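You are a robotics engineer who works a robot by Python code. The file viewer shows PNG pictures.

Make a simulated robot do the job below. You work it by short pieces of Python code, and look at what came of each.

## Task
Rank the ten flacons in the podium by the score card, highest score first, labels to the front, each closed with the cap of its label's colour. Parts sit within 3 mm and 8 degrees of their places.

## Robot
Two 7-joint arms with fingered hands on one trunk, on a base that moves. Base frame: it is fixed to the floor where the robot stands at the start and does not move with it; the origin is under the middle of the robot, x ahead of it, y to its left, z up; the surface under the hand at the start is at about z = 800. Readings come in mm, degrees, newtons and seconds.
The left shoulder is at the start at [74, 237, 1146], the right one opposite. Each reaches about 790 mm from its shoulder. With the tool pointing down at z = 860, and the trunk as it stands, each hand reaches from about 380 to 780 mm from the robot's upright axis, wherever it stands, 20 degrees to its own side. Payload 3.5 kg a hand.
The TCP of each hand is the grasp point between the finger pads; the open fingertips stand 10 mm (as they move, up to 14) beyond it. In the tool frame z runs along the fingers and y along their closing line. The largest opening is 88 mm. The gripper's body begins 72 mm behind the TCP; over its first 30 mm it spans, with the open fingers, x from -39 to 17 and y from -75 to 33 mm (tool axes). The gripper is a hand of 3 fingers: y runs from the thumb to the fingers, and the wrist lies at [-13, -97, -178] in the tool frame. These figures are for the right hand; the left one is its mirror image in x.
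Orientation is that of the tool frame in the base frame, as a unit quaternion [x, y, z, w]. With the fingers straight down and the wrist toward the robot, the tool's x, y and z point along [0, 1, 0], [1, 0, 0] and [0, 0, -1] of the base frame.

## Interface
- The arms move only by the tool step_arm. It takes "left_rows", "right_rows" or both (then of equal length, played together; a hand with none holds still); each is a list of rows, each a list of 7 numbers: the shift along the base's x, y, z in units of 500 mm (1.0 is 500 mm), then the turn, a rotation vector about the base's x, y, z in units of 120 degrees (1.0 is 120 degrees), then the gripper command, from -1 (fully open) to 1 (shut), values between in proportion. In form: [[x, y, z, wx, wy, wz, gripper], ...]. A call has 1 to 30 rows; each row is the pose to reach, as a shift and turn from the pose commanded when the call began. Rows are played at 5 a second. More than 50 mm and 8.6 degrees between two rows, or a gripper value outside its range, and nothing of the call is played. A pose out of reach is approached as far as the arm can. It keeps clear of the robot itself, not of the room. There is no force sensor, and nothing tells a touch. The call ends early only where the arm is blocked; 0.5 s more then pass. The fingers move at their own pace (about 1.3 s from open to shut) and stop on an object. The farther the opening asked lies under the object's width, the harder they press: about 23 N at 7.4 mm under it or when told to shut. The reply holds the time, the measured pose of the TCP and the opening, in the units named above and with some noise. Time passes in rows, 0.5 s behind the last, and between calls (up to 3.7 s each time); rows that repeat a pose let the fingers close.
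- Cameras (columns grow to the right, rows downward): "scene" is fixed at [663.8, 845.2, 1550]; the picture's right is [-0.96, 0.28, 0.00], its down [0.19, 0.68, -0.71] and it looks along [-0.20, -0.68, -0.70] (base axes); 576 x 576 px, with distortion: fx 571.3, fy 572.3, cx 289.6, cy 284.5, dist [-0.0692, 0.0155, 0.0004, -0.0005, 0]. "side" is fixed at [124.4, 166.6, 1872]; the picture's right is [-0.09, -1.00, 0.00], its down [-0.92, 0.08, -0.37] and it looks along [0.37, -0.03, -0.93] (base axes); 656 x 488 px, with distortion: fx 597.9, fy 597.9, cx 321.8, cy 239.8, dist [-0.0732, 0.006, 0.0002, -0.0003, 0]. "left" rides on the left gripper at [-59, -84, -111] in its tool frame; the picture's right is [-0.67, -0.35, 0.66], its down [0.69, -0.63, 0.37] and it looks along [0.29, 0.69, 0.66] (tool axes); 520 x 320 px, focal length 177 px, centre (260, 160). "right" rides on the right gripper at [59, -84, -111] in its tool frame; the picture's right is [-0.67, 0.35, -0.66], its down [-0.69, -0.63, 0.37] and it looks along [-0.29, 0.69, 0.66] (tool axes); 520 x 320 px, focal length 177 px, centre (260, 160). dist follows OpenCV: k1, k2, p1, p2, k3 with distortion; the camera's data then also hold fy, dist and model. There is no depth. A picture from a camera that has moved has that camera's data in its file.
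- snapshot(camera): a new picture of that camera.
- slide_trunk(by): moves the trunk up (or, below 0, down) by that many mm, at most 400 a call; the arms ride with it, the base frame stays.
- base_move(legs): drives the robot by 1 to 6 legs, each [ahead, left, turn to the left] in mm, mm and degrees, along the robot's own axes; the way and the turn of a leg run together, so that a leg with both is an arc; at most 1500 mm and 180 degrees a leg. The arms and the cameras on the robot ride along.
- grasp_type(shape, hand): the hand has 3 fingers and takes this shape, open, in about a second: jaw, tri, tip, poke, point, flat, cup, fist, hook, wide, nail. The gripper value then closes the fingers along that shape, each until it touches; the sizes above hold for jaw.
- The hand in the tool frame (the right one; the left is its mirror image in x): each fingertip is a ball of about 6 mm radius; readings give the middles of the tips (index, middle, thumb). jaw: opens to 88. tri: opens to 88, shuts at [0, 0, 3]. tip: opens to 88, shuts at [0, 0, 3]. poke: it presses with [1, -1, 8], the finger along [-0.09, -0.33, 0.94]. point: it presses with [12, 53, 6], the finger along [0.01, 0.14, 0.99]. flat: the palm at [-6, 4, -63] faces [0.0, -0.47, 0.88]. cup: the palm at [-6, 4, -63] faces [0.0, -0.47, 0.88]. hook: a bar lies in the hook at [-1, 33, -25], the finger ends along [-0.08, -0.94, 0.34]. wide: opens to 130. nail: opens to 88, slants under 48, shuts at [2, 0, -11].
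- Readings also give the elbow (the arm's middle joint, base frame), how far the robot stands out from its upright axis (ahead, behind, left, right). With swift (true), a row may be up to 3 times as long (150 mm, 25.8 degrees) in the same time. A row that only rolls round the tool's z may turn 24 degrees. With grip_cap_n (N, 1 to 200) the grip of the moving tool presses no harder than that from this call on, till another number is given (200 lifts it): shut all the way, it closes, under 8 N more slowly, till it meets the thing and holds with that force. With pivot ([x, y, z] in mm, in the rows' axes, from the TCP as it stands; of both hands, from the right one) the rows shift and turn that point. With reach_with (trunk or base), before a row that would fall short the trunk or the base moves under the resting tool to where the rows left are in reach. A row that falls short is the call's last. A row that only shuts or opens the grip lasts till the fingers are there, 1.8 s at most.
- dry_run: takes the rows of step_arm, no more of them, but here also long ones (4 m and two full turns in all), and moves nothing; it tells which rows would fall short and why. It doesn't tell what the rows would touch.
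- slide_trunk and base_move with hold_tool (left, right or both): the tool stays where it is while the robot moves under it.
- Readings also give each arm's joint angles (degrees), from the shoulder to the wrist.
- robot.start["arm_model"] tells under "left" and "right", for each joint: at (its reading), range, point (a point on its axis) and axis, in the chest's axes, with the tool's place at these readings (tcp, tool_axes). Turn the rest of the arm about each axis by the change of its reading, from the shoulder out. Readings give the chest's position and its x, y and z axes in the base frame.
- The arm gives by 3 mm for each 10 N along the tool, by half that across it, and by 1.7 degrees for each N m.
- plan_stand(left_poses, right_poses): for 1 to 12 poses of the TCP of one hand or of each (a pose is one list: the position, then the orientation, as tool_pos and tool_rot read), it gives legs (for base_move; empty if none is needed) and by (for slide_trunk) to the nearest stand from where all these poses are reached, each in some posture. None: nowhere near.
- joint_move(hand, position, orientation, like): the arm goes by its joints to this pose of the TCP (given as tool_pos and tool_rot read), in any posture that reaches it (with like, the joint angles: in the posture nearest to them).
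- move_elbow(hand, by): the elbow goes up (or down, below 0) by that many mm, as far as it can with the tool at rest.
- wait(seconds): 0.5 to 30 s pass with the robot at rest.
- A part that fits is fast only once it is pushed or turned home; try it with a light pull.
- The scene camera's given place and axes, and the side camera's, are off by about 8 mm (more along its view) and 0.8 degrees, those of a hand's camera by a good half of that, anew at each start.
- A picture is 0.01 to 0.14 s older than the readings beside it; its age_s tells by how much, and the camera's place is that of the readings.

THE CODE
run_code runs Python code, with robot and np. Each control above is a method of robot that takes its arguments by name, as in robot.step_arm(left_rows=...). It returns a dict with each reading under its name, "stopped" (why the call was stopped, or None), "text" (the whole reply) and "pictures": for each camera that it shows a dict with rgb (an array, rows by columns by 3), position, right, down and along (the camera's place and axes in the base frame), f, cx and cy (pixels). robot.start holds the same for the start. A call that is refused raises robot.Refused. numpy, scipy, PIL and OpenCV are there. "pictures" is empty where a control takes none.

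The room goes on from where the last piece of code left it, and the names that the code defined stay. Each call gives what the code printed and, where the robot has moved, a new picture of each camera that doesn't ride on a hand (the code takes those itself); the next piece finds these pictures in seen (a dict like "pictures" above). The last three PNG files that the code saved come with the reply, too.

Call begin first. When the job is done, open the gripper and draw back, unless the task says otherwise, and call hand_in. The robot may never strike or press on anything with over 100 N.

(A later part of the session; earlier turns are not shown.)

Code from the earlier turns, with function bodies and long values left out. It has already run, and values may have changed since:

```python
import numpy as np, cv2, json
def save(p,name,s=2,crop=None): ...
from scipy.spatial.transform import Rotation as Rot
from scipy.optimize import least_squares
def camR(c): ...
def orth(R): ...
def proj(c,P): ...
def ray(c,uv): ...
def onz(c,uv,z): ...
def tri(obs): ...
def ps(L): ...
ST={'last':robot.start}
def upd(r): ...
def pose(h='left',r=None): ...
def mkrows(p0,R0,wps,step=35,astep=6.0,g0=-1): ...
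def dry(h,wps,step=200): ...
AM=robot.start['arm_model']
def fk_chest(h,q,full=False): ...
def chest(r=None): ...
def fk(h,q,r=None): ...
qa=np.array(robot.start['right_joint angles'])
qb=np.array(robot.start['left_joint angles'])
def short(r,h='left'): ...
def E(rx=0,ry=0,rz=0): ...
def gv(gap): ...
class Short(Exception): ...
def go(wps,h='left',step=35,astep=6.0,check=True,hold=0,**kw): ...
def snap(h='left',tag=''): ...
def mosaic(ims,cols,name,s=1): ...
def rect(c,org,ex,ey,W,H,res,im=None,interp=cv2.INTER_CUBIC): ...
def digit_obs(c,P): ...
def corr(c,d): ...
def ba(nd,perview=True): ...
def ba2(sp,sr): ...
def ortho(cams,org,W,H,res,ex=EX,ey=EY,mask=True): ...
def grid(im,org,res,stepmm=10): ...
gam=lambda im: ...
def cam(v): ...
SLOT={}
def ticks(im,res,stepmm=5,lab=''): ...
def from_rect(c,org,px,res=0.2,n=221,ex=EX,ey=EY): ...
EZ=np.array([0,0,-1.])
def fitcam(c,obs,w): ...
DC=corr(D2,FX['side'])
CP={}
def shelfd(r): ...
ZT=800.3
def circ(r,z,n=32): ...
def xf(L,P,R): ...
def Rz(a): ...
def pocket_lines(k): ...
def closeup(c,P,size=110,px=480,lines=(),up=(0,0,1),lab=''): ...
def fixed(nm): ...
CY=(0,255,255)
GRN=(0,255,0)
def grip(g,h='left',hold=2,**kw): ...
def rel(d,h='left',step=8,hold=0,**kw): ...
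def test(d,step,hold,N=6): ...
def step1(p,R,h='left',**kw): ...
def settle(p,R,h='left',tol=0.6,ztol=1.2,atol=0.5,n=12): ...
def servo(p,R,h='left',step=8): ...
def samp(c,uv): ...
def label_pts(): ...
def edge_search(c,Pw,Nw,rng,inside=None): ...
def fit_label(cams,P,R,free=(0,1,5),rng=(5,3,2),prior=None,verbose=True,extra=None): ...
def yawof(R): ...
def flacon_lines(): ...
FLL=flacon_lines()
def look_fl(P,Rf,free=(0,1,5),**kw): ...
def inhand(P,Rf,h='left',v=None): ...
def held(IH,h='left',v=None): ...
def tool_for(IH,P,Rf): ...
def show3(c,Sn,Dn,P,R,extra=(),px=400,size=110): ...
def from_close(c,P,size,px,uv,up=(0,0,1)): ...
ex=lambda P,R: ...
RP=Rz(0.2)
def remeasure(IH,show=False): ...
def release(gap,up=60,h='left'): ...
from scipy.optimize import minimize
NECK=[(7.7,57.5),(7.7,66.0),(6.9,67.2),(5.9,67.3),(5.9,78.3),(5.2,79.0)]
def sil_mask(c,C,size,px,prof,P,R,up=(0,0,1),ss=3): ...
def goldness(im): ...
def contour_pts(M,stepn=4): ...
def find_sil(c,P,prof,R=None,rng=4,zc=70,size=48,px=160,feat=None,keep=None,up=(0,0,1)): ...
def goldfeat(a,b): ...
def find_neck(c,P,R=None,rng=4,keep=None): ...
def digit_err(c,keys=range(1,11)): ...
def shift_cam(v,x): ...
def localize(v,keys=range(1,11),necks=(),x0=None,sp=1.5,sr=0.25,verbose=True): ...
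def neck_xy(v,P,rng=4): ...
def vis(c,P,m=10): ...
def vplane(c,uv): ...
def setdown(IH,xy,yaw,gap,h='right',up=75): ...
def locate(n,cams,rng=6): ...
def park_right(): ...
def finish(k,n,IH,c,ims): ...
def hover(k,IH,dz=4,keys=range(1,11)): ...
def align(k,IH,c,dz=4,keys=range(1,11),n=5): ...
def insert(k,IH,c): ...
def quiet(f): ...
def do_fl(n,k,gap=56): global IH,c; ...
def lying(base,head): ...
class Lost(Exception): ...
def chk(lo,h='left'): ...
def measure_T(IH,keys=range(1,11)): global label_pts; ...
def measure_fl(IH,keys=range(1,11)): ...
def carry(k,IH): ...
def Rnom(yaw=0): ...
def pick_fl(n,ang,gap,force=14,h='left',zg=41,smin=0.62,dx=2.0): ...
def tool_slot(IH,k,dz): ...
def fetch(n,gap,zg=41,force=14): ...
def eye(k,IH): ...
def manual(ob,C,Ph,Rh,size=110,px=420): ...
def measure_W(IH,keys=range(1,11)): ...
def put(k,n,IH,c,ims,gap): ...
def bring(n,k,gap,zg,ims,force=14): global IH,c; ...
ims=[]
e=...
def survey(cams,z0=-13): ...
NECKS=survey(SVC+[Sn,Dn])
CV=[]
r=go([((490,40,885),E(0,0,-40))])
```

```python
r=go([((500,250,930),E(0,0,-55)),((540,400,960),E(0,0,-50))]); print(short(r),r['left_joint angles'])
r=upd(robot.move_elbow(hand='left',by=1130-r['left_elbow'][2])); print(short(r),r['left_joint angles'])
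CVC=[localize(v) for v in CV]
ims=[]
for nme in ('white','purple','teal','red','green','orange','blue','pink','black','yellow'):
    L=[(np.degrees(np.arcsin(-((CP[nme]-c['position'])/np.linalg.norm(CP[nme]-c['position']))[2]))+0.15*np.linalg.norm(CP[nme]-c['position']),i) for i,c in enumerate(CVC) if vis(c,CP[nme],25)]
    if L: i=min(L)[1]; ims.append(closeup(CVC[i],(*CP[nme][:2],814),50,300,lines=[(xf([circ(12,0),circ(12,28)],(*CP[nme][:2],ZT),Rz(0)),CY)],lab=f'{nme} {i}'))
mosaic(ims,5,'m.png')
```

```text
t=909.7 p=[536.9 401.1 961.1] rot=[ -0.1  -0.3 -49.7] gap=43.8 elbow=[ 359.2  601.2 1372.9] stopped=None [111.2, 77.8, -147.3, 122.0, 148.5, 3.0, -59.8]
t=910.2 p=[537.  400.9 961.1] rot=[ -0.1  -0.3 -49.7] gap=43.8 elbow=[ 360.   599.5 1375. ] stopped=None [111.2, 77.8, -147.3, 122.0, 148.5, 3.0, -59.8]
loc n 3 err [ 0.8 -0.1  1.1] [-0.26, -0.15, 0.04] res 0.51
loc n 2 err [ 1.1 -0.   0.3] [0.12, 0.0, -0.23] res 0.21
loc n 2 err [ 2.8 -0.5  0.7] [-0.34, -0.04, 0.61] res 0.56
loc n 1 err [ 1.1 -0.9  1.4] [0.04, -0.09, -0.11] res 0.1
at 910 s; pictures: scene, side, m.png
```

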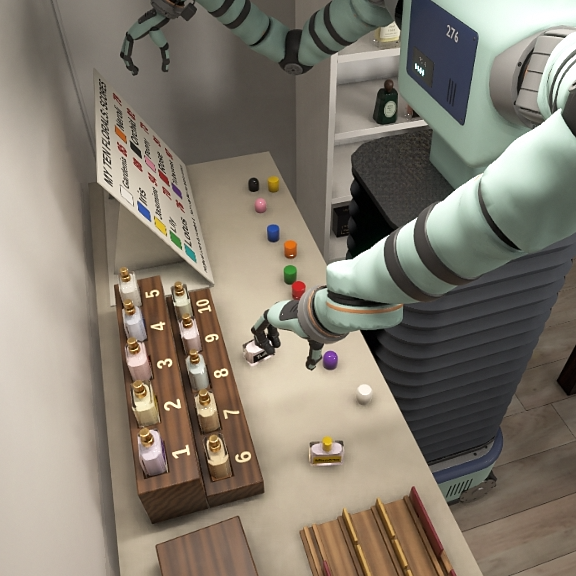

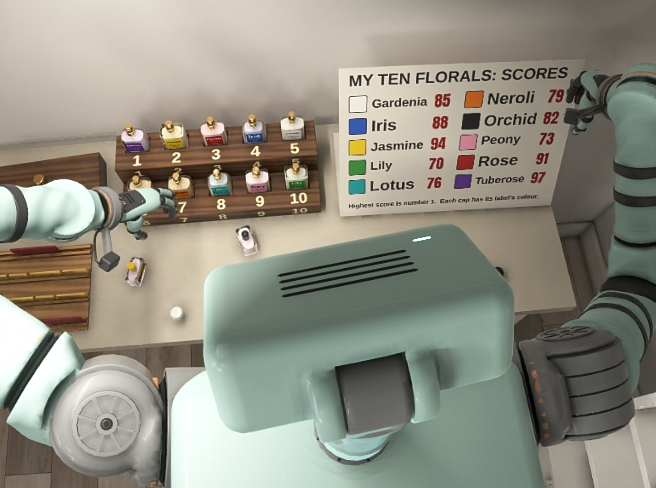

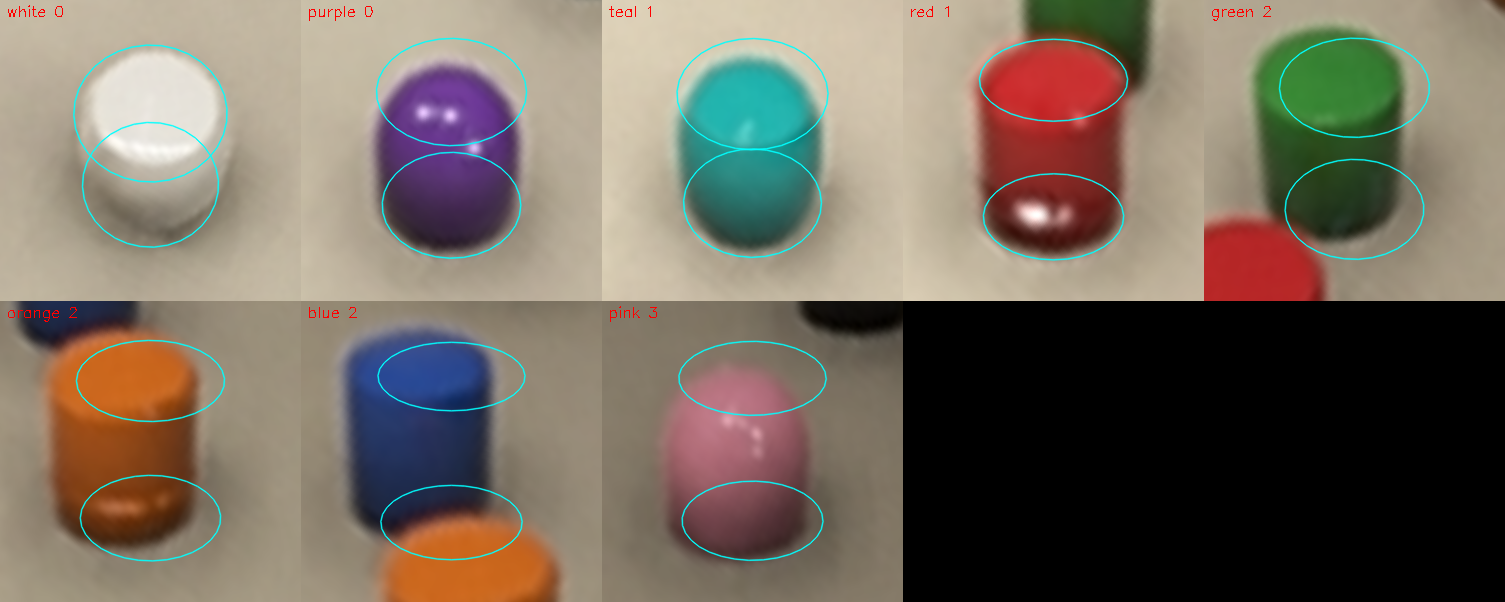

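```python
def ik(h,p,R,q0,w=0.02):
    lo,hi=np.array(AM[h]['range']).T
    def f(q):
        P,T,_=fk(h,q); return np.concatenate([P-p,300*(Rot.from_matrix(T)*R.inv()).as_rotvec(),w*(q-q0)])
    s=least_squares(f,np.clip(q0,lo+1,hi-1),bounds=(lo,hi)); return s.x,np.abs(s.fun[:6]).max()
r=go([((560,400,1040),E(0,0,-45))]); print(short(r),r['left_joint angles'])
qa=np.array(r['left_joint angles']); tgt=np.array([560,380,1040.]); Rt=E(0,0,-30)
qb,e=ik('left',tgt,Rt,np.array([55,62,-55,125,90,-70,50.])); print(qb,e)
for t in np.linspace(0,1,7):
    P,T,pts=fk('left',qa+(qb-qa)*t); print(P,T[:,2].round(2).tolist(),pts[3],pts[5])
```

```text
Traceback (most recent call last):
  File "code92", line 7, in <module>
    r=go([((560,400,1040),E(0,0,-45))]); print(short(r),r['left_joint angles'])
  File "code10", line 17, in go
    if 'every row is in reach' not in d['text']: raise Short(d['text'])
                                                 ^^^^^^^^^^^^^^^^^^^^^^
Short: left hand would fall short: row 1, 2, 3 (row 1: joint 3, 5 at its end (1 is at the shoulder); short by 19.0 mm and 1.0 degrees; another posture of the arm reaches the last pose; with reach_with the robot looks for a place from which the rows are in reach)
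left fingertips at the last pose, as now bent (base frame): [[578.0, 379.0, 1035.0], [587.0, 388.0, 1035.0], [541.0, 422.0, 1035.0]]
at 910 s; pictures: scene, side
```

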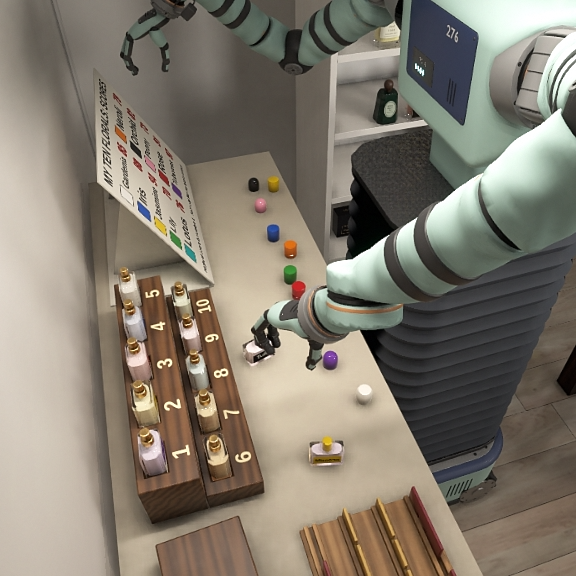

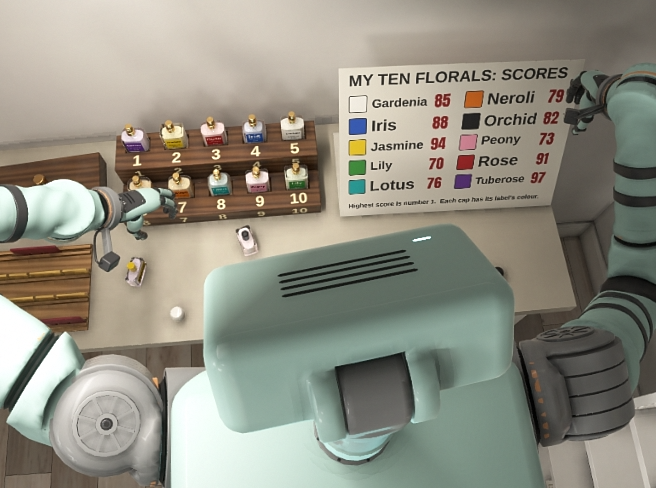

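```python
qa=np.array(ST['last']['left_joint angles']); tgt=np.array([540,380,1050.]); Rt=E(0,0,-40)
qb,e=ik('left',tgt,Rt,np.array([55,62,-55,125,100,-70,30.])); print(qb,e)
for t in np.linspace(0,1,9):
    P,T,pts=fk('left',qa+(qb-qa)*t); print(P,T[:,2].round(2).tolist(),pts[3],pts[5])
```

```text
[ 44.8  89.7 -46.9 130.9  92.  -53.9  32. ] 0.004059587085967821
[534.7 400.3 964. ] [0.01, -0.0, -1.0] [ 357.4  599.4 1373.1] [ 480.6  482.7 1141.3]
[520.3 355.5 970.5] [-0.06, -0.12, -0.99] [ 357.5  607.9 1351.9] [ 484.4  461.6 1139.7]
[507.7 325.8 981. ] [-0.12, -0.19, -0.97] [ 353.9  616.4 1332.3] [ 487.   445.9 1143.2]
[499.3 309.8 992.3] [-0.16, -0.21, -0.96] [ 347.1  624.8 1314.8] [ 488.5  436.  1150.9]
[ 496.5  305.9 1002.9] [-0.18, -0.21, -0.96] [ 337.4  633.  1299.8] [ 488.9  431.5 1162. ]
[ 499.9  312.2 1012.4] [-0.17, -0.18, -0.97] [ 325.4  640.8 1287.5] [ 487.9  431.9 1175.8]
[ 509.1  327.4 1022.1] [-0.13, -0.13, -0.98] [ 311.5  648.  1278.1] [ 485.3  436.2 1191.7]
[ 523.   350.4 1033.9] [-0.07, -0.07, -0.99] [ 296.2  654.5 1271.7] [ 480.6  443.3 1209.1]
[ 540.  380. 1050.] [-0.0, 0.0, -1.0] [ 280.1  660.  1268.4] [ 473.9  451.9 1227.8]
at 910 s; pictures: none, as the robot has not moved
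```

```python
r=upd(robot.joint_move(hand='left',position=tgt.tolist(),orientation=Rt.as_quat().tolist(),like=qb.tolist())); print(short(r),r['left_joint angles'])
def elbow_to(z,h='left',tol=40):
    e=ST['last'][h+'_elbow'][2]
    if abs(e-z)>tol: upd(robot.move_elbow(hand=h,by=float(z-e)))
    return ST['last']
r=elbow_to(1160); print(short(r),r['left_joint angles'])
CH=27.0
PROF={'cyl':[(11.5,0),(12,1),(12,26.2),(11.3,27)],
      'band':[(11.2,0),(12,2),(11.9,5),(11.4,7),(12.2,26.3),(11.6,27)],
      'barrel':[(9.8,0),(11.2,5),(11.9,10),(12.1,13.5),(11.9,17),(11.2,22),(9.8,27)],
      'dome':[(11.3,0),(11.9,3),(12,8),(11.9,14),(11.2,18.5),(9.5,22.3),(6.8,25.2),(3.5,26.7),(0.5,27)]}
SHAPE={'red':'band','orange':'band','green':'cyl','blue':'cyl','yellow':'cyl','white':'barrel','teal':'barrel','purple':'dome','pink':'dome','black':'dome'}
HUE={'red':(190,35,35),'orange':(205,100,25),'green':(50,125,50),'blue':(40,70,150),'yellow':(200,165,25),'white':(225,220,210),'teal':(35,160,150),'purple':(105,50,145),'pink':(205,125,140),'black':(22,20,20)}
def chroma(f): 
    f=f+8.; return f/f.sum(-1,keepdims=True)
def capfeat(nme):
    h=chroma(np.array(HUE[nme],float))
    def feat(a,b):
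        d=np.linalg.norm(a-b,axis=-1); m=np.sqrt(np.minimum(d,120)/60)
        if nme=='white': return m*np.clip(0.6+(a.sum(-1)-b.sum(-1))/200,0.3,1.2)
        if nme=='black': return m*np.clip((b.sum(-1)-a.sum(-1))/60,0,1.2)
        da=np.linalg.norm(chroma(a)-h,axis=-1); db=np.linalg.norm(chroma(b)-h,axis=-1); D=np.linalg.norm(h-np.array([.36,.34,.30]))
        return np.clip((db-da)/D*1.6,-0.3,1.2)*0.7+0.4*m*np.clip(0.5+(db-da)/D*4,0,1)
    return feat
def find_cap(c,nme,P,R=None,rng=5,keep=None): return find_sil(c,np.array(P,float),PROF[SHAPE[nme]],R,rng,13.5,size=56,px=160,feat=capfeat(nme),keep=keep)
def cap_xy(c,nme,P,rng=5):
    uv,s,im=find_cap(c,nme,P,rng=rng); Q=onz(c,uv,P[2]+13.5); return np.array([Q[0],Q[1],P[2]]),s,im
CAPXY={k:np.array([*v[:2],ZT]) for k,v in CP.items()}
ims=[]
Sn=fixed('scene')
for nme in CP:
    Q,s,im=cap_xy(Sn,nme,CAPXY[nme]); Q2,s2,im2=cap_xy(DC,nme,CAPXY[nme]); print(nme,Q-CAPXY[nme],round(s,2),Q2-CAPXY[nme],round(s2,2))
nme='red'; P=CAPXY[nme]; R=E(0,0,-10)
r=go([((480,200,950),R,gv(42)),(P+(0,0,70),R,None,25)]); print(short(r))
v=snap(); c=cam(v)
for nm in ('red','green','orange','teal'):
    if vis(c,CAPXY[nm]+(0,0,13),15): Q,s,im=cap_xy(c,nm,CAPXY[nm]); print(nm,Q-CAPXY[nm],round(s,2)); ims.append(im)
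for nm,i in (('white',0),('purple',0),('teal',1),('pink',3)): Q,s,im=cap_xy(cam(CV[i]),nm,CAPXY[nm]); print(nm,Q-CAPXY[nm],round(s,2)); ims.append(im)
mosaic(ims,4,'m.png')
```

```text
t=912.7 p=[ 538.7  380.  1050.4] rot=[  0.    0.  -39.9] gap=43.8 elbow=[ 278.3  661.8 1269.2] stopped=None [45.3, 90.9, -46.5, 131.8, 92.8, -53.9, 32.5]
t=913.9 p=[ 538.7  379.5 1050.1] rot=[ -0.1  -0.1 -39.9] gap=43.8 elbow=[ 274.4  650.4 1160.3] stopped=None [23.3, 72.1, -14.9, 130.6, 96.6, -80.0, 34.6]
white [-1.  -1.5  0. ] 0.63 [ 0.4 -0.2  0. ] 0.71
purple [-0.1 -0.3  0. ] 0.96 [0.9 1.4 0. ] 0.9
teal [-0.4 -0.8  0. ] 0.98 [0.4 0.5 0. ] 0.87
red [ 0.1 -2.7  0. ] 0.88 [ 0.7 -1.   0. ] 0.89
green [-0.6 -1.8  0. ] 0.93 [1.3 0.7 0. ] 0.79
orange [ 0.2 -6.4  0. ] 0.12 [0.2 2.  0. ] 0.79
blue [-0.2 -0.3  0. ] 0.72 [0.7 0.5 0. ] 0.81
pink [ 1.2 -0.4  0. ] 0.85 [2.9 1.  0. ] 0.7
black [-0.2 -0.5  0. ] 1.68 [1.3 0.7 0. ] 1.49
yellow [-1.   1.5  0. ] 0.91 [1.4 1.6 0. ] 0.67
t=917.1 p=[451.3 155.1 870. ] rot=[  0.2   0.2 -10.1] gap=42.2 elbow=[333.8 467.  999.3] stopped=None
red [ 0.5 -1.   0. ] 0.81
green [1.1 1.  0. ] 0.56
orange [0.3 2.6 0. ] 0.92
teal [ 0.3 -0.3  0. ] 0.88
white [-1.6 -0.5  0. ] 0.87
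purple [-0.5  0.7  0. ] 0.96
teal [-0.6  1.1  0. ] 0.91
pink [1.3 3.2 0. ] 0.99
at 918 s; pictures: scene, side, m.png
```

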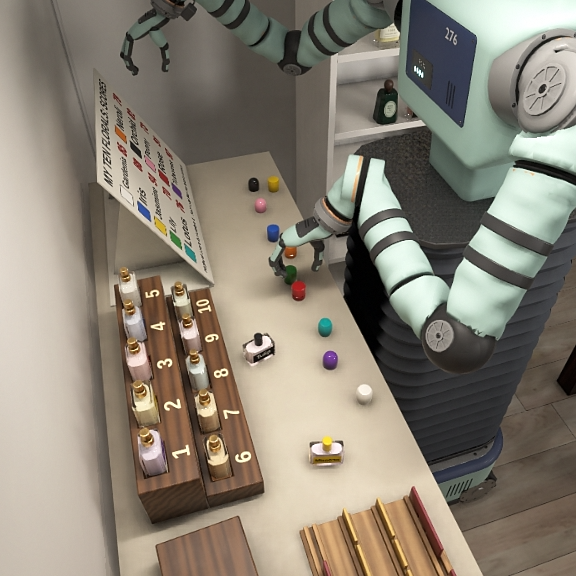

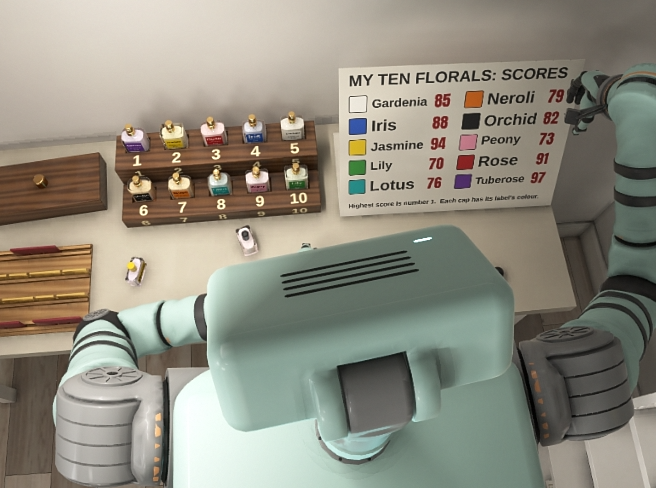

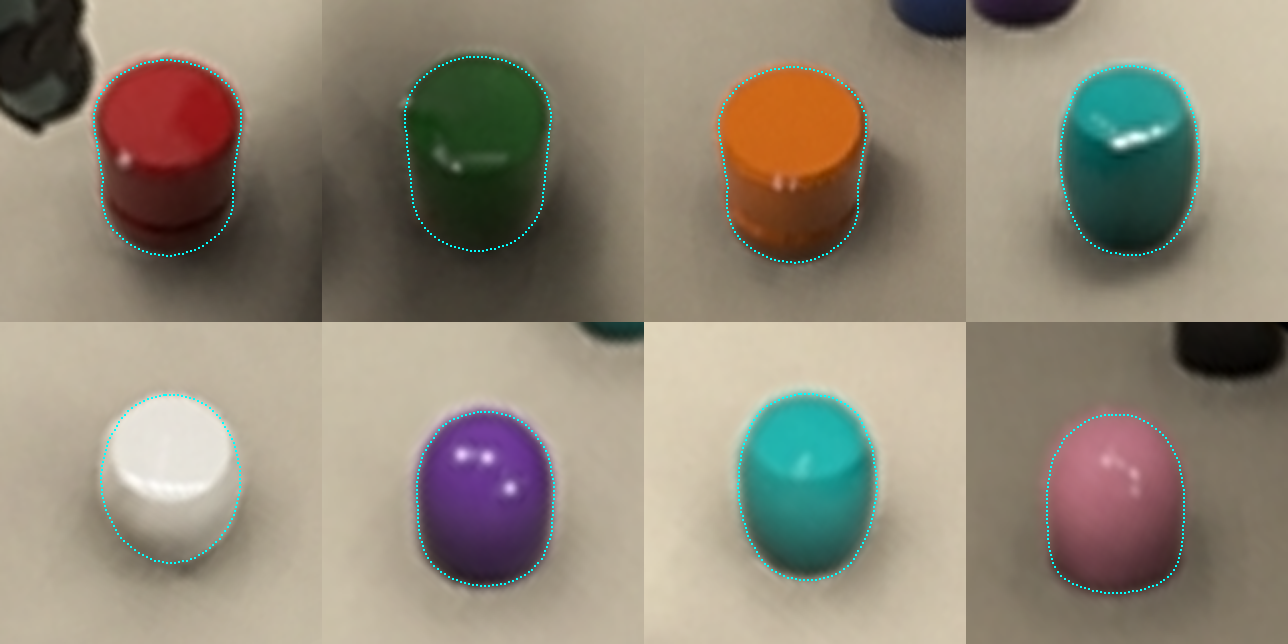

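```python
def pick_cap(nme,yaw,h='left',force=14,zg=17.3,gap=42,dx=1.5):
    P=CAPXY[nme].copy(); R=E(0,0,yaw); o=-R.apply((dx if h=='left' else -dx,0,0)); ims=[]
    go([(P+o+(0,0,55),R,gv(gap))],h=h,step=15); settle(P+o+(0,0,55),R,h,tol=1.3,ztol=2.5)
    v=snap(h); P2,s,im=cap_xy(cam(v),nme,P); print('cap at 55',P2-P,round(s,2))
    if s<0.45 or np.linalg.norm(P2-P)>5: return None,[closeup(cam(v),P+(0,0,14),150,320)]
    servo(P2+o+(0,0,37),R,h,step=10); v=snap(h); P3,s,im=cap_xy(cam(v),nme,P2,3); print('cap at 37',P3-P,round(s,2))
    if s<0.4: return None,[closeup(cam(v),P+(0,0,14),150,320)]
    P2=(P2+P3+0.7*P)/2.7
    servo(P2+o+(0,0,zg+1),R,h,step=10); r=settle(P2+o+(0,0,zg),R,h,tol=0.7,ztol=0.8)
    r=grip(1,h=h,grip_cap_n=force); print(short(r,h),r[h+'_fingertips'])
    v=snap(h); P4,s,im=cap_xy(cam(v),nme,P2,4); print('gripped',P4-P2,round(s,2)); ims.append(im)
    if r[h+'_finger_gap']<12: return None,ims
    return inhand(P4,Rot.identity(),h,v),ims
r=elbow_to(1100); print(short(r))
IC,ims=pick_cap('red',-10); print(IC[0])
rel((0,0,16),step=6); r=rel((0,0,60),step=20); chk(12); print(r['left_finger_gap'],r['left_fingertips'])
v=snap(); Ph,Rh=held(IC,v=v); uv,s,im=find_cap(cam(v),'red',Ph,Rh); ims.append(im)
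ims.append(closeup(fixed('scene'),Ph+(0,0,14),90,320))
mosaic(ims,3,'m.png')
```

```text
t=918.8 p=[451.9 154.1 870.4] rot=[  0.2   0.  -10. ] gap=42.2 elbow=[ 444.5  455.3 1102.6] stopped=None
cap at 55 [-0.3 -0.3  0. ] 0.75
cap at 37 [-0.3 -1.5  0. ] 0.65
t=931.2 p=[451.9 152.1 817.4] rot=[  0.1  -0.1 -10.1] gap=16.6 elbow=[ 435.9  445.3 1085.6] stopped=None [[-5.2, 13.8, 3.0], [9.4, 13.9, 3.9], [-0.1, -16.4, 2.3]]
gripped [-1.   0.5  0. ] 0.39
[ 1.8 -1.1 17.1]
16.5 [[-5.2, 13.8, 3.0], [9.4, 13.9, 3.9], [-0.1, -16.4, 2.3]]
at 934 s; pictures: scene, side, m.png
```

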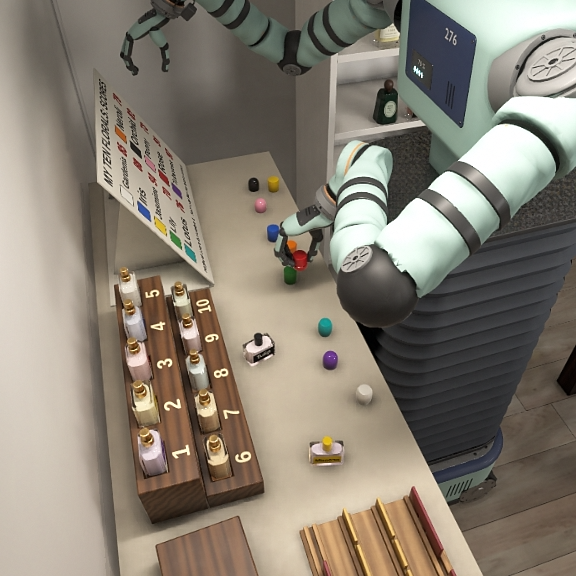

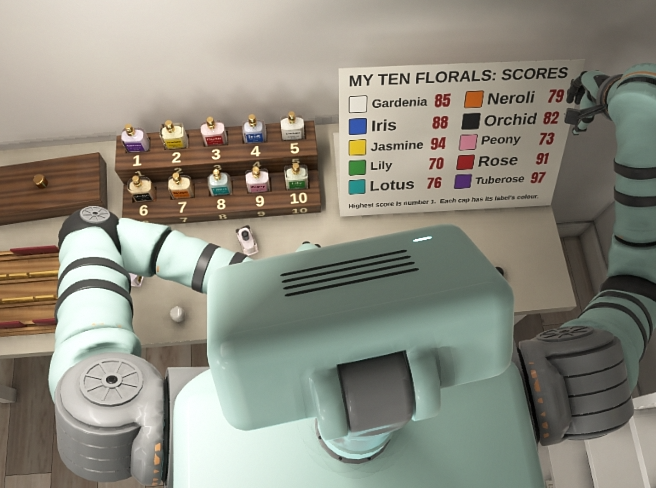

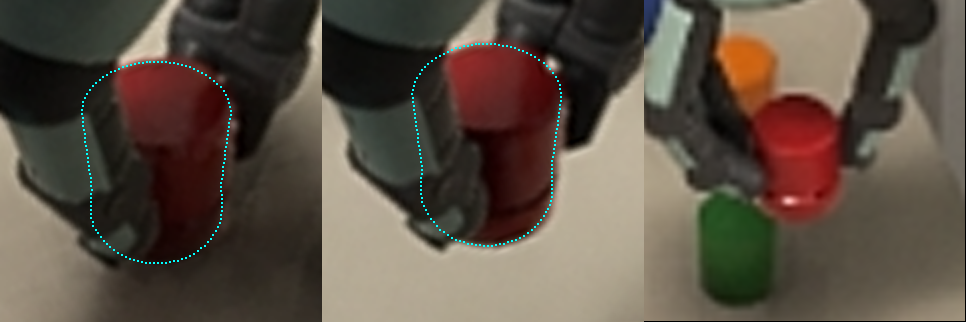

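```python
def dense(prof,ds=0.6):
    p=np.array([(0.01,prof[0][1])]+list(prof)+[(0.01,prof[-1][1])],float); t=np.diff(p,axis=0); L=np.linalg.norm(t,axis=1); ang=np.arctan2(-t[:,0],t[:,1]); out=[]
    for i in range(len(t)):
        if 0<i<len(t)-1:
            for s in np.arange(0.5*ds,L[i],ds): out.append((*(p[i]+t[i]*s/L[i]),ang[i]))
        if i<len(t)-1 and ang[i+1]>ang[i]:
            for a in np.arange(ang[i],ang[i+1],0.012): out.append((*p[i+1],a))
    return np.array(out)
DENSE={k:dense(v) for k,v in PROF.items()}; DENSE['neck']=dense(NECK)
def contour3d(D,P,R,C,N=70):
    q=R.inv().apply(C-P); rho=np.hypot(q[0],q[1]); ph=np.arctan2(q[1],q[0]); r,z,a=D.T; nr,nz=np.cos(a),np.sin(a)
    cs=(nr*r+nz*(z-q[2]))/np.maximum(nr*rho,1e-9); ok=np.abs(cs)<1; d=np.arccos(cs[ok]); r,z,nr,nz=r[ok],z[ok],nr[ok],nz[ok]
    f=np.concatenate([ph+d,(ph-d)[::-1]]); r,z,nr,nz=[np.concatenate([w,w[::-1]]) for w in (r,z,nr,nz)]
    X=np.stack([r*np.cos(f),r*np.sin(f),z],1); Nn=np.stack([nr*np.cos(f),nr*np.sin(f),nz],1)
    v=-q/np.linalg.norm(q); Y=X-np.outer(X@v,v); Xc=np.vstack([X,X[:1]]); Nc=np.vstack([Nn,Nn[:1]]); Yc=np.vstack([Y,Y[:1]])
    s=np.concatenate([[0],np.cumsum(np.linalg.norm(np.diff(Yc,axis=0),axis=1))]); u=(np.arange(N)+0.5)/N*s[-1]
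    I=lambda A:np.stack([np.interp(u,s,A[:,j]) for j in range(3)],1)
    return I(Xc),I(Nc)
def finger_caps(c_hand):
    ft=np.array(ST['last'][c_hand['h']+'_fingertips']); S=[]
    for t in ft[:2]: S+=[(t+(np.array([0,14,-11.]))*s,7.0) for s in np.linspace(0,1,4)]+[(t+np.array([0,14,-11.])+np.array([0,11,-19.])*s,7.5) for s in np.linspace(0.25,1,4)]
    S+=[(ft[2]+np.array([0,-8,-18.])*s,7.5) for s in np.linspace(-0.1,1,5)]+[(ft[2]+np.array([0,-8,-18.])+np.array([0,-4,-30.])*s,8.5+3*s) for s in np.linspace(0.2,1.3,6)]
    return c_hand['tp']+c_hand['tR'].apply(np.array([s[0] for s in S])),np.array([s[1] for s in S])
def hidden(X,C,occ):
    if occ is None: return np.zeros(len(X),bool)
    O,rad=occ; d=X-C; L=np.linalg.norm(d,axis=1); d=d/L[:,None]; t=d@(O-C).T
    dist=np.sqrt(np.maximum(((O-C)**2).sum(1)[None]-t**2,0)); return ((dist<rad[None]+0.5)&(t<L[:,None]+2)).any(1)
def fit_rev(cams,D,feat,P,R,prior,occ=None,zc=13.5,free=(0,1,2,3,4),extra=None,rng=3.0,wts=None):
    pts=[]
    for c in cams:
        X,Nn=contour3d(D,P,R,c['position']); k=~hidden(P+R.apply(X),c['position'],occ); pix=np.linalg.norm(P-c['position'])/c['f']
        pts.append((c,X[k],Nn[k],max(0.7*pix,0.55),c['rgb'].astype(np.float32)))
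    C0=np.array([0,0,zc]); wts=wts or [1]*len(cams)
    def PR(x):
        Rw=Rot.from_rotvec([x[3],x[4],0],degrees=True); return P+x[:3]+R.apply(C0)-(Rw*R).apply(C0),Rw*R
    def scores(x,k=1.0):
        Pc,Rc=PR(x); out=[]
        for c,X,Nn,dl,im in pts:
            if len(X)<5: out.append(0); continue
            Xw=Pc+Rc.apply(X); Nw=Rc.apply(Nn); uv=proj(c,np.vstack([Xw-k*dl*Nw,Xw+k*dl*Nw])).astype(np.float32)
            s=cv2.remap(im,uv[None,:,0],uv[None,:,1],cv2.INTER_CUBIC)[0]; out.append(feat(s[:len(X)],s[len(X):]).mean())
        return np.array(out)
    free=list(free); prior=np.array(prior,float)
    def cost(y,k=1.0):
        x=np.zeros(5); x[free]=y; e=extra(*PR(x)) if extra else []
        return -(scores(x,k)*wts).sum()+0.012*(((y/prior)**2).sum()+np.sum(np.square(e)))
    best=None
    starts=[np.zeros(len(free))]
    g=[np.array([a,b]+[0]*(len(free)-2),float) for a in np.arange(-rng,rng+.1,1) for b in np.arange(-rng,rng+.1,1)]
    starts.append(min(g,key=lambda y:cost(y,1.6)))
    for y0 in starts:
        for k in (1.8,1.0):
            sim=np.vstack([y0,y0+np.diag(np.minimum(prior,np.array([1,1,1,2,2.])[free]))])
            s=minimize(cost,y0,args=(k,),method='Nelder-Mead',options=dict(initial_simplex=sim,xatol=0.05,fatol=1e-3,maxfev=300)); y0=s.x
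        if best is None or s.fun<best.fun: best=s
    x=np.zeros(5); x[free]=best.x; Pc,Rc=PR(x)
    return Pc,Rc,scores(x),[Pc+Rc.apply(p[1]) for p in pts]
def dots(X): return [np.array([x,x+0.12]) for x in X]
def measure_cap(nme,IC,k,px=400):
    v=snap(); c=localize(v,verbose=False); Sn=fixed('scene')
    Ph=c['tp']+c['tR'].apply(IC[0]); Rh=c['tR']*IC[1]; occ=finger_caps(c)
    ex=lambda P,R:list(np.degrees(R.apply([0,0,1])[:2])/3.0)
    P,R,sc,X=fit_rev([c,Sn],DENSE[SHAPE[nme]],capfeat(nme),Ph,Rh,[2,2,1.5,4,4],occ,extra=ex)
    IC2=(c['tR'].inv().apply(P-c['tp']),c['tR'].inv()*R)
    N=NECKS[k]; print(' cap-neck',P-N-(0,0,79),'tilt',R.as_rotvec(degrees=True)[:2],'score',sc.round(2).tolist(),'in hand',IC2[0],'err',c['err'][:3],'gap',ST['last']['left_finger_gap'])
    ims=[]
    for cc,x in zip((c,Sn),X):
        Xn=N+contour3d(DENSE['neck'],N,Rot.identity(),cc['position'])[0]
        ims.append(closeup(cc,P+(0,0,3),70,px,lines=[(dots(x),CY),(dots(Xn),GRN)]))
    return IC2,P,R,c,ims
def cap_tool(IC,k,dz,yaw=0):
    """dz: height of the cap's rim over the atomiser's top"""
    R=E(0,0,yaw); a=(R*IC[1]).apply([0,0,1]); w=np.cross(a,[0,0,1]); w=np.clip(np.degrees(w)*0.6,-4,4); R=Rot.from_rotvec(w,degrees=True)*R
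    return NECKS[k]+(0,0,79+dz)-R.apply(IC[0]),R
for k in NECKS: NECKS[k][2]=SLOT[k][2]-14.0
NECKS[8][:2]=SLOT[8][:2]+(1.4,-0.7)
p,R=cap_tool(IC,3,5)
r=go([((520,250,990),E(0,0,-5),None,25),((680,p[1],1005),R,None,25),(p+(0,0,15),R,None,15)]); chk(12); print(short(r))
settle(p,R,tol=0.8)
IC,P,Rc,c,ims=measure_cap('red',IC,3,500); mosaic(ims,2,'m.png')
```

```text
t=938.4 p=[741.4 307.5 994.9] rot=[-0.2 -0.2  0.3] gap=17.9 elbow=[ 452.4  532.4 1220.8] stopped=None
 cap-neck [ 0.  -0.3  6.1] tilt [-0.2  0.6] score [0.7, 0.85] in hand [ 2.4 -1.  17. ] err [-0.  -0.1 -0.1] gap 17.1
at 943 s; pictures: scene, side, m.png
```

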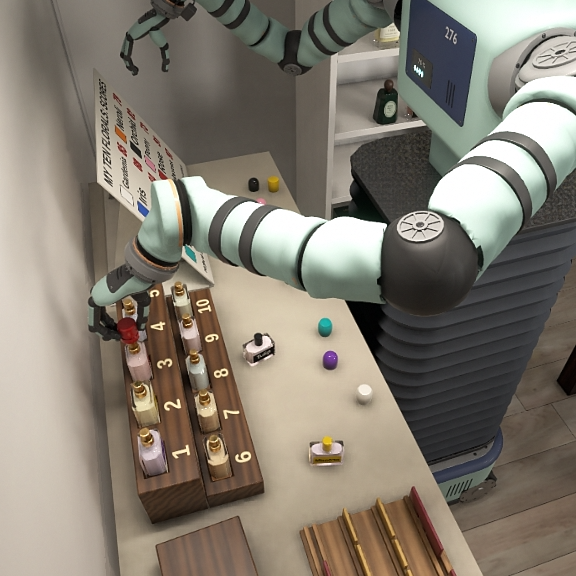

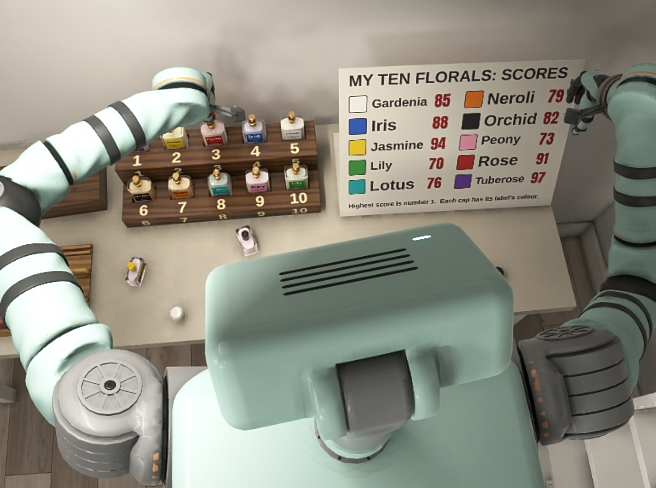

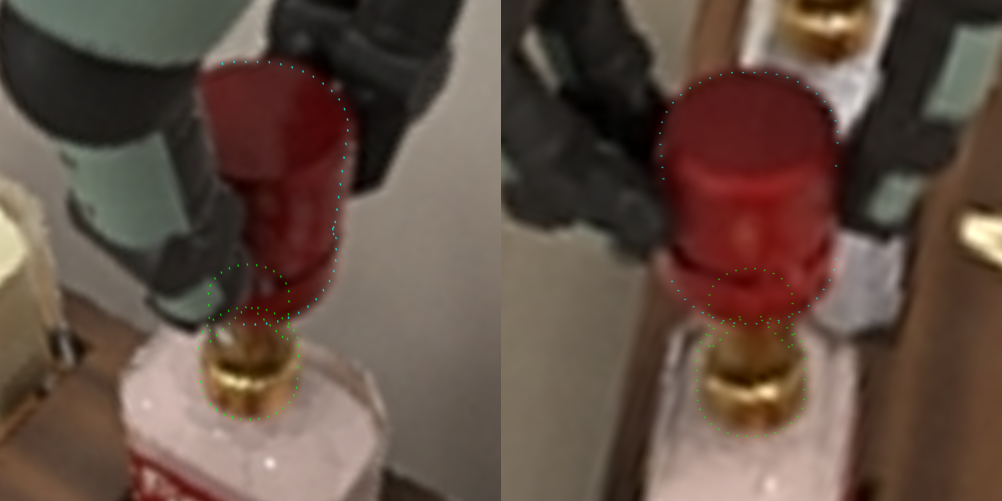

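```python
def cap_down(k,IC,c,maxlag=3.0,end=-22.5,yaw=0):
    e=c['err'][:3]; T=lambda dz:(cap_tool(IC,k,dz,yaw)[0]-e); R=cap_tool(IC,k,0,yaw)[1]
    settle(T(2),R,tol=0.55,ztol=1.2)
    z0=T(0)[2]; cmd=pose()[0][2]-z0; log=[]
    for dz in (-3,-8,-12,-15.5,-19,end):
        pm,Rm=pose(); d=T(dz)-pm; d[2]=dz-cmd; cmd=dz
        if dz<-13: d[:2]*=0.5
        r=rel(d,step=30); pm=pose()[0]; lag=pm[2]-z0-cmd; log.append((dz,(pm-T(0)).round(1).tolist(),round(lag,1),r['left_finger_gap']))
        if lag>maxlag: break
    for l in log: print('  ',l)
    return cmd,z0
cmd,z0=cap_down(3,IC,c)
IC2,P,Rc,c,ims=measure_cap('red',IC,3,500); print(ST['last']['left_fingertips']); mosaic(ims,2,'m.png')
```

```text
(-3, [-0.4, -1.0, -4.6], np.float64(-1.6), 17.1)
   (-8, [-0.7, 0.6, -8.4], np.float64(-0.4), 17.1)
   (-12, [0.7, -1.1, -14.1], np.float64(-2.1), 17.1)
   (-15.5, [-0.2, 0.1, -13.6], np.float64(1.9), 17.1)
   (-19, [-0.1, -1.6, -15.8], np.float64(3.2), 16.6)
 cap-neck [  1.   -1.  -13.6] tilt [-0.9  1.7] score [0.71, 0.82] in hand [ 3.3 -1.2 15.3] err [ 1.  -0.1  0.8] gap 16.7
[[-5.8, 13.9, 2.7], [9.4, 14.1, 3.9], [-0.8, -16.4, 1.6]]
at 947 s; pictures: scene, side, m.png
```

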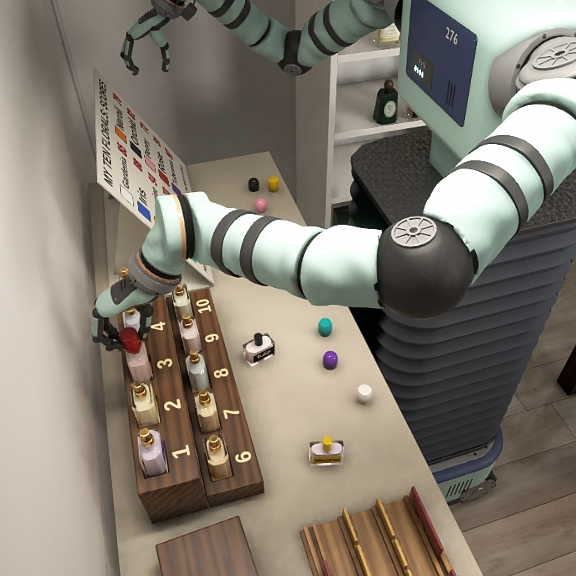

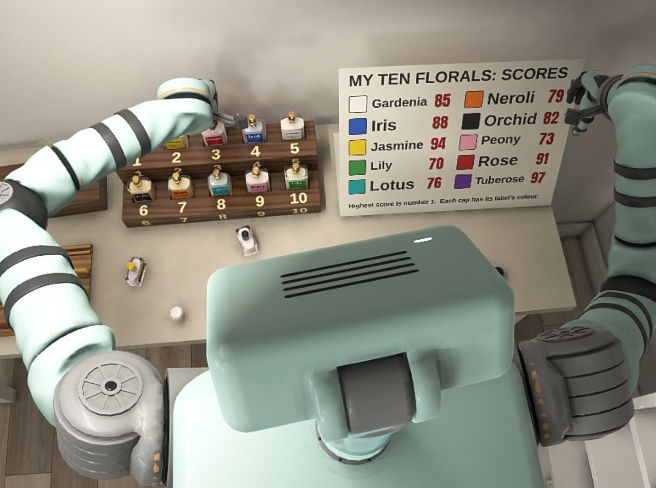

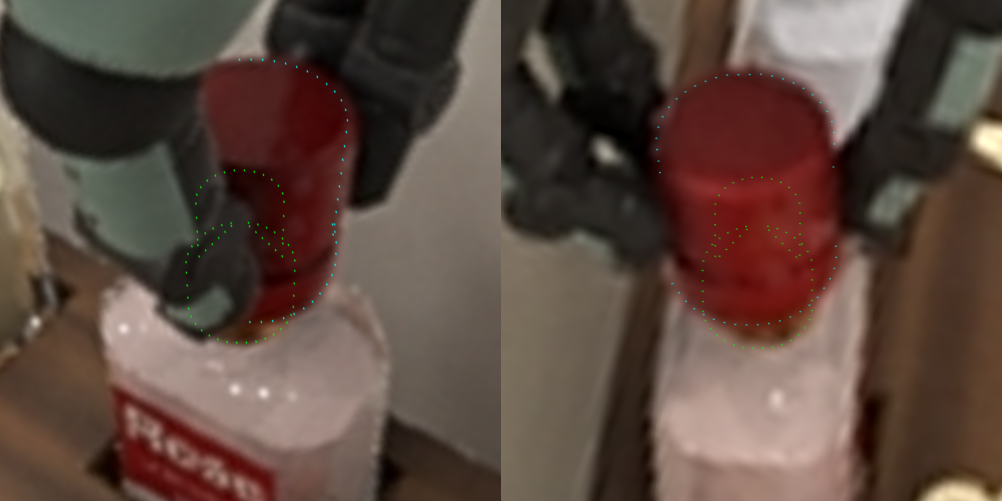

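```python
r=grip(1,grip_cap_n=22,hold=1)
r=rel((-0.9,0.9,0)); print(pose()[0][2]-z0,cmd)
for i in range(5):
    r=rel((0,0,-1.8)); cmd-=1.8; z=pose()[0][2]-z0; print(round(cmd,1),round(z,1),'lag',round(z-cmd,1),pose()[0][:2],r['left_finger_gap'])
    if z-cmd>6: break
IC2,P,Rc,c,ims=measure_cap('red',IC2,3,500); print(ST['last']['left_fingertips']); mosaic(ims,2,'m.png')
```

```text
-15.097710464038983 -19
-20.8 -16.4 lag 4.4 [738.7 307. ] 16.4
-22.6 -17.8 lag 4.8 [739.4 308.1] 16.6
-24.4 -17.0 lag 7.4 [739.3 306.6] 16.5
 cap-neck [  0.8   0.4 -14.1] tilt [-1.6  4.7] score [0.66, 0.76] in hand [ 2.9 -1.  13.8] err [0.6 0.9 0.5] gap 16.4
[[-5.9, 11.5, 3.0], [10.1, 15.1, 3.8], [-1.3, -14.8, 2.2]]
at 951 s; pictures: scene, side, m.png
```

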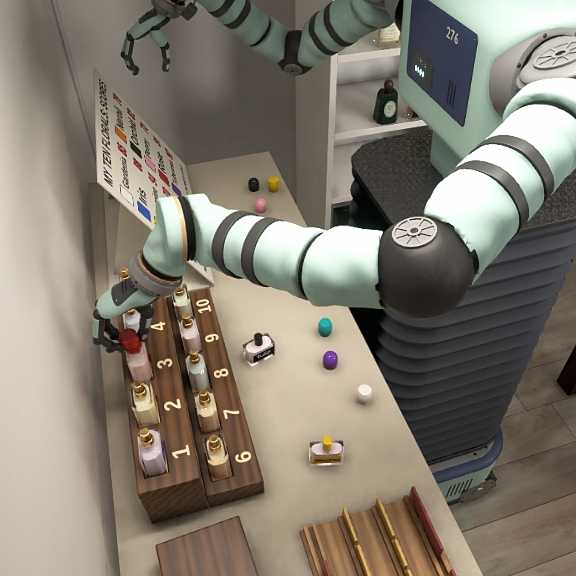

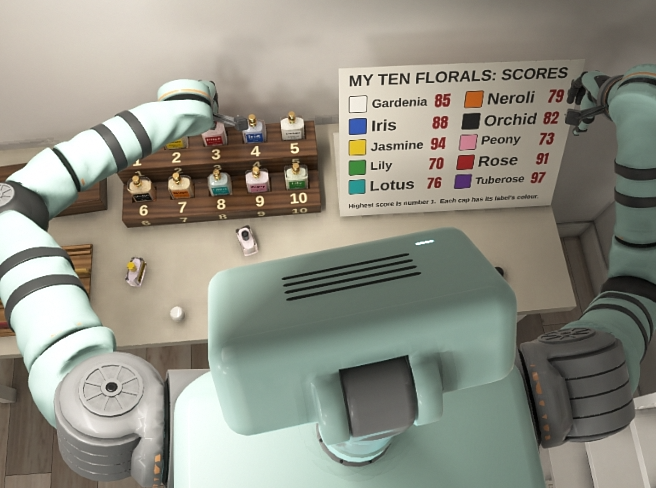

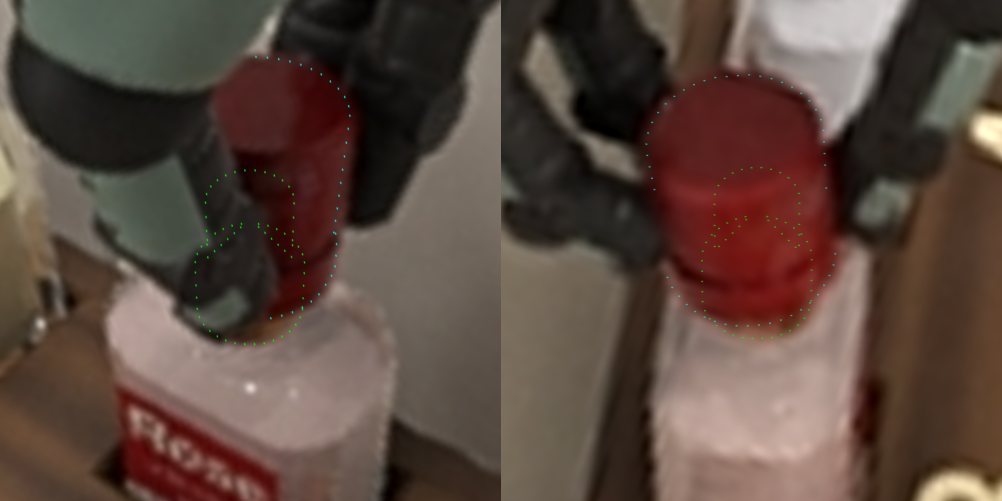

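```python
r=rel((0,0,6),step=3); cmd+=6; print(round(cmd,1),pose()[0][2]-z0)
r=grip(1,grip_cap_n=14,hold=1)
r=rel((0,0,7),step=3.5); cmd+=7; print(round(cmd,1),pose()[0][2]-z0)
IC2,P,Rc,c,ims=measure_cap('red',IC2,3,500); print(ST['last']['left_fingertips'])
Pf,Rf,k=fit_label([c],NECKS[3],RP,free=(0,1,2,5),rng=(6,3,2)); print(Pf-SLOT[3])
ims.append(closeup(c,NECKS[3]+(0,0,50),130,500,lines=[(xf(FLL,NECKS[3],RP),CY)]))
mosaic(ims,3,'m.png')
```

```text
-18.4 -17.597710464038983
-11.4 -11.99771046403896
 cap-neck [ -0.1   4.9 -10.1] tilt [2.4 4.4] score [0.63, 0.86] in hand [ 4.8 -0.7 15.7] err [0.3 0.6 0.4] gap 16.9
[[-4.3, 11.1, 3.0], [9.5, 13.9, 2.9], [1.0, -15.7, 2.4]]
fit n 43 med px 0.26 x [-2.79, -0.52, 4.73, 0.0, 0.0, 0.16]
[-1.2  0.2 -9.3]
at 954 s; pictures: scene, side, m.png
```

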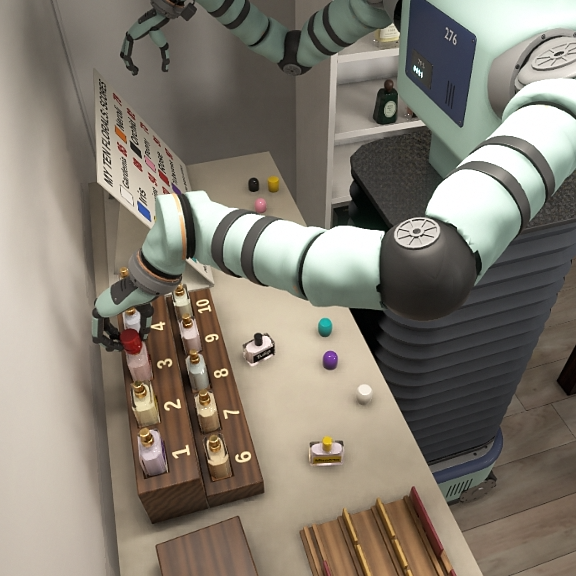

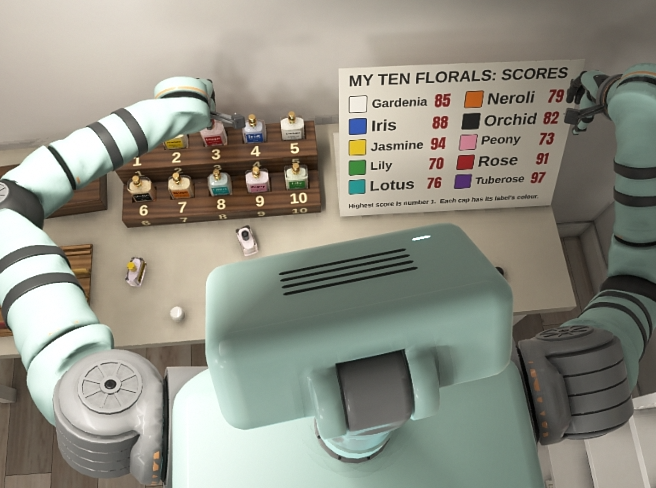

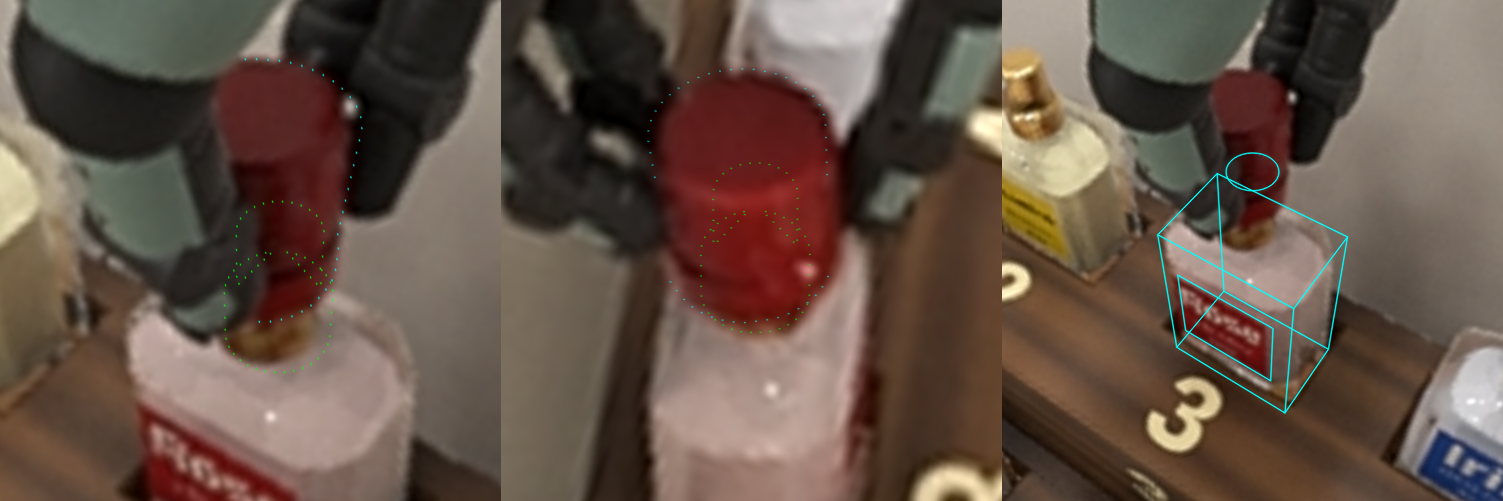

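```python
r=rel((0,0,-5),step=2.5); print(pose()[0][2]-z0)
r=grip(gv(42),hold=1); r=rel((0,0,36),step=12)
def cap_on(nme,k,cams,dz0=-14):
    P=NECKS[k]+(0,0,79+dz0)
    P,R,sc,X=fit_rev(cams,DENSE[SHAPE[nme]],capfeat(nme),P,Rot.identity(),[3,3,6,8,8],None,rng=2)
    print(nme,k,'rim',P-NECKS[k]-(0,0,79),'tilt',R.as_rotvec(degrees=True)[:2],sc.round(2).tolist()); return P,R,X
r=go([((690,330,1020),E(0,0,0),gv(80))]); va=snap()
r=go([((620,370,975),E(0,-40,0))]); vb=snap(); print(short(r))
cs=[localize(va),localize(vb),fixed('scene')]
P,R,X=cap_on('red',3,cs)
mosaic([closeup(c,P+(0,0,3),60,500,lines=[(dots(x),CY),(dots(NECKS[3]+contour3d(DENSE['neck'],NECKS[3],Rot.identity(),c['position'])[0]),GRN)]) for c,x in zip(cs,X)],3,'m.png')
```

```text
-16.99771046403896
t=960.3 p=[617.1 372.  976.6] rot=[ -0.1 -39.8   0. ] gap=78.6 elbow=[ 321.2  630.7 1162.2] stopped=None
loc n 6 err [ 0.2 -0.2 -0. ] [-0.1, 0.1, 0.12] res 0.37
loc n 6 err [ 1.1 -0.7  0.4] [-0.05, -0.22, 0.16] res 0.91
red 3 rim [ -0.9   0.1 -20.6] tilt [0.9 0.3] [0.93, 0.93, 0.93]
at 961 s; pictures: scene, side, m.png
```

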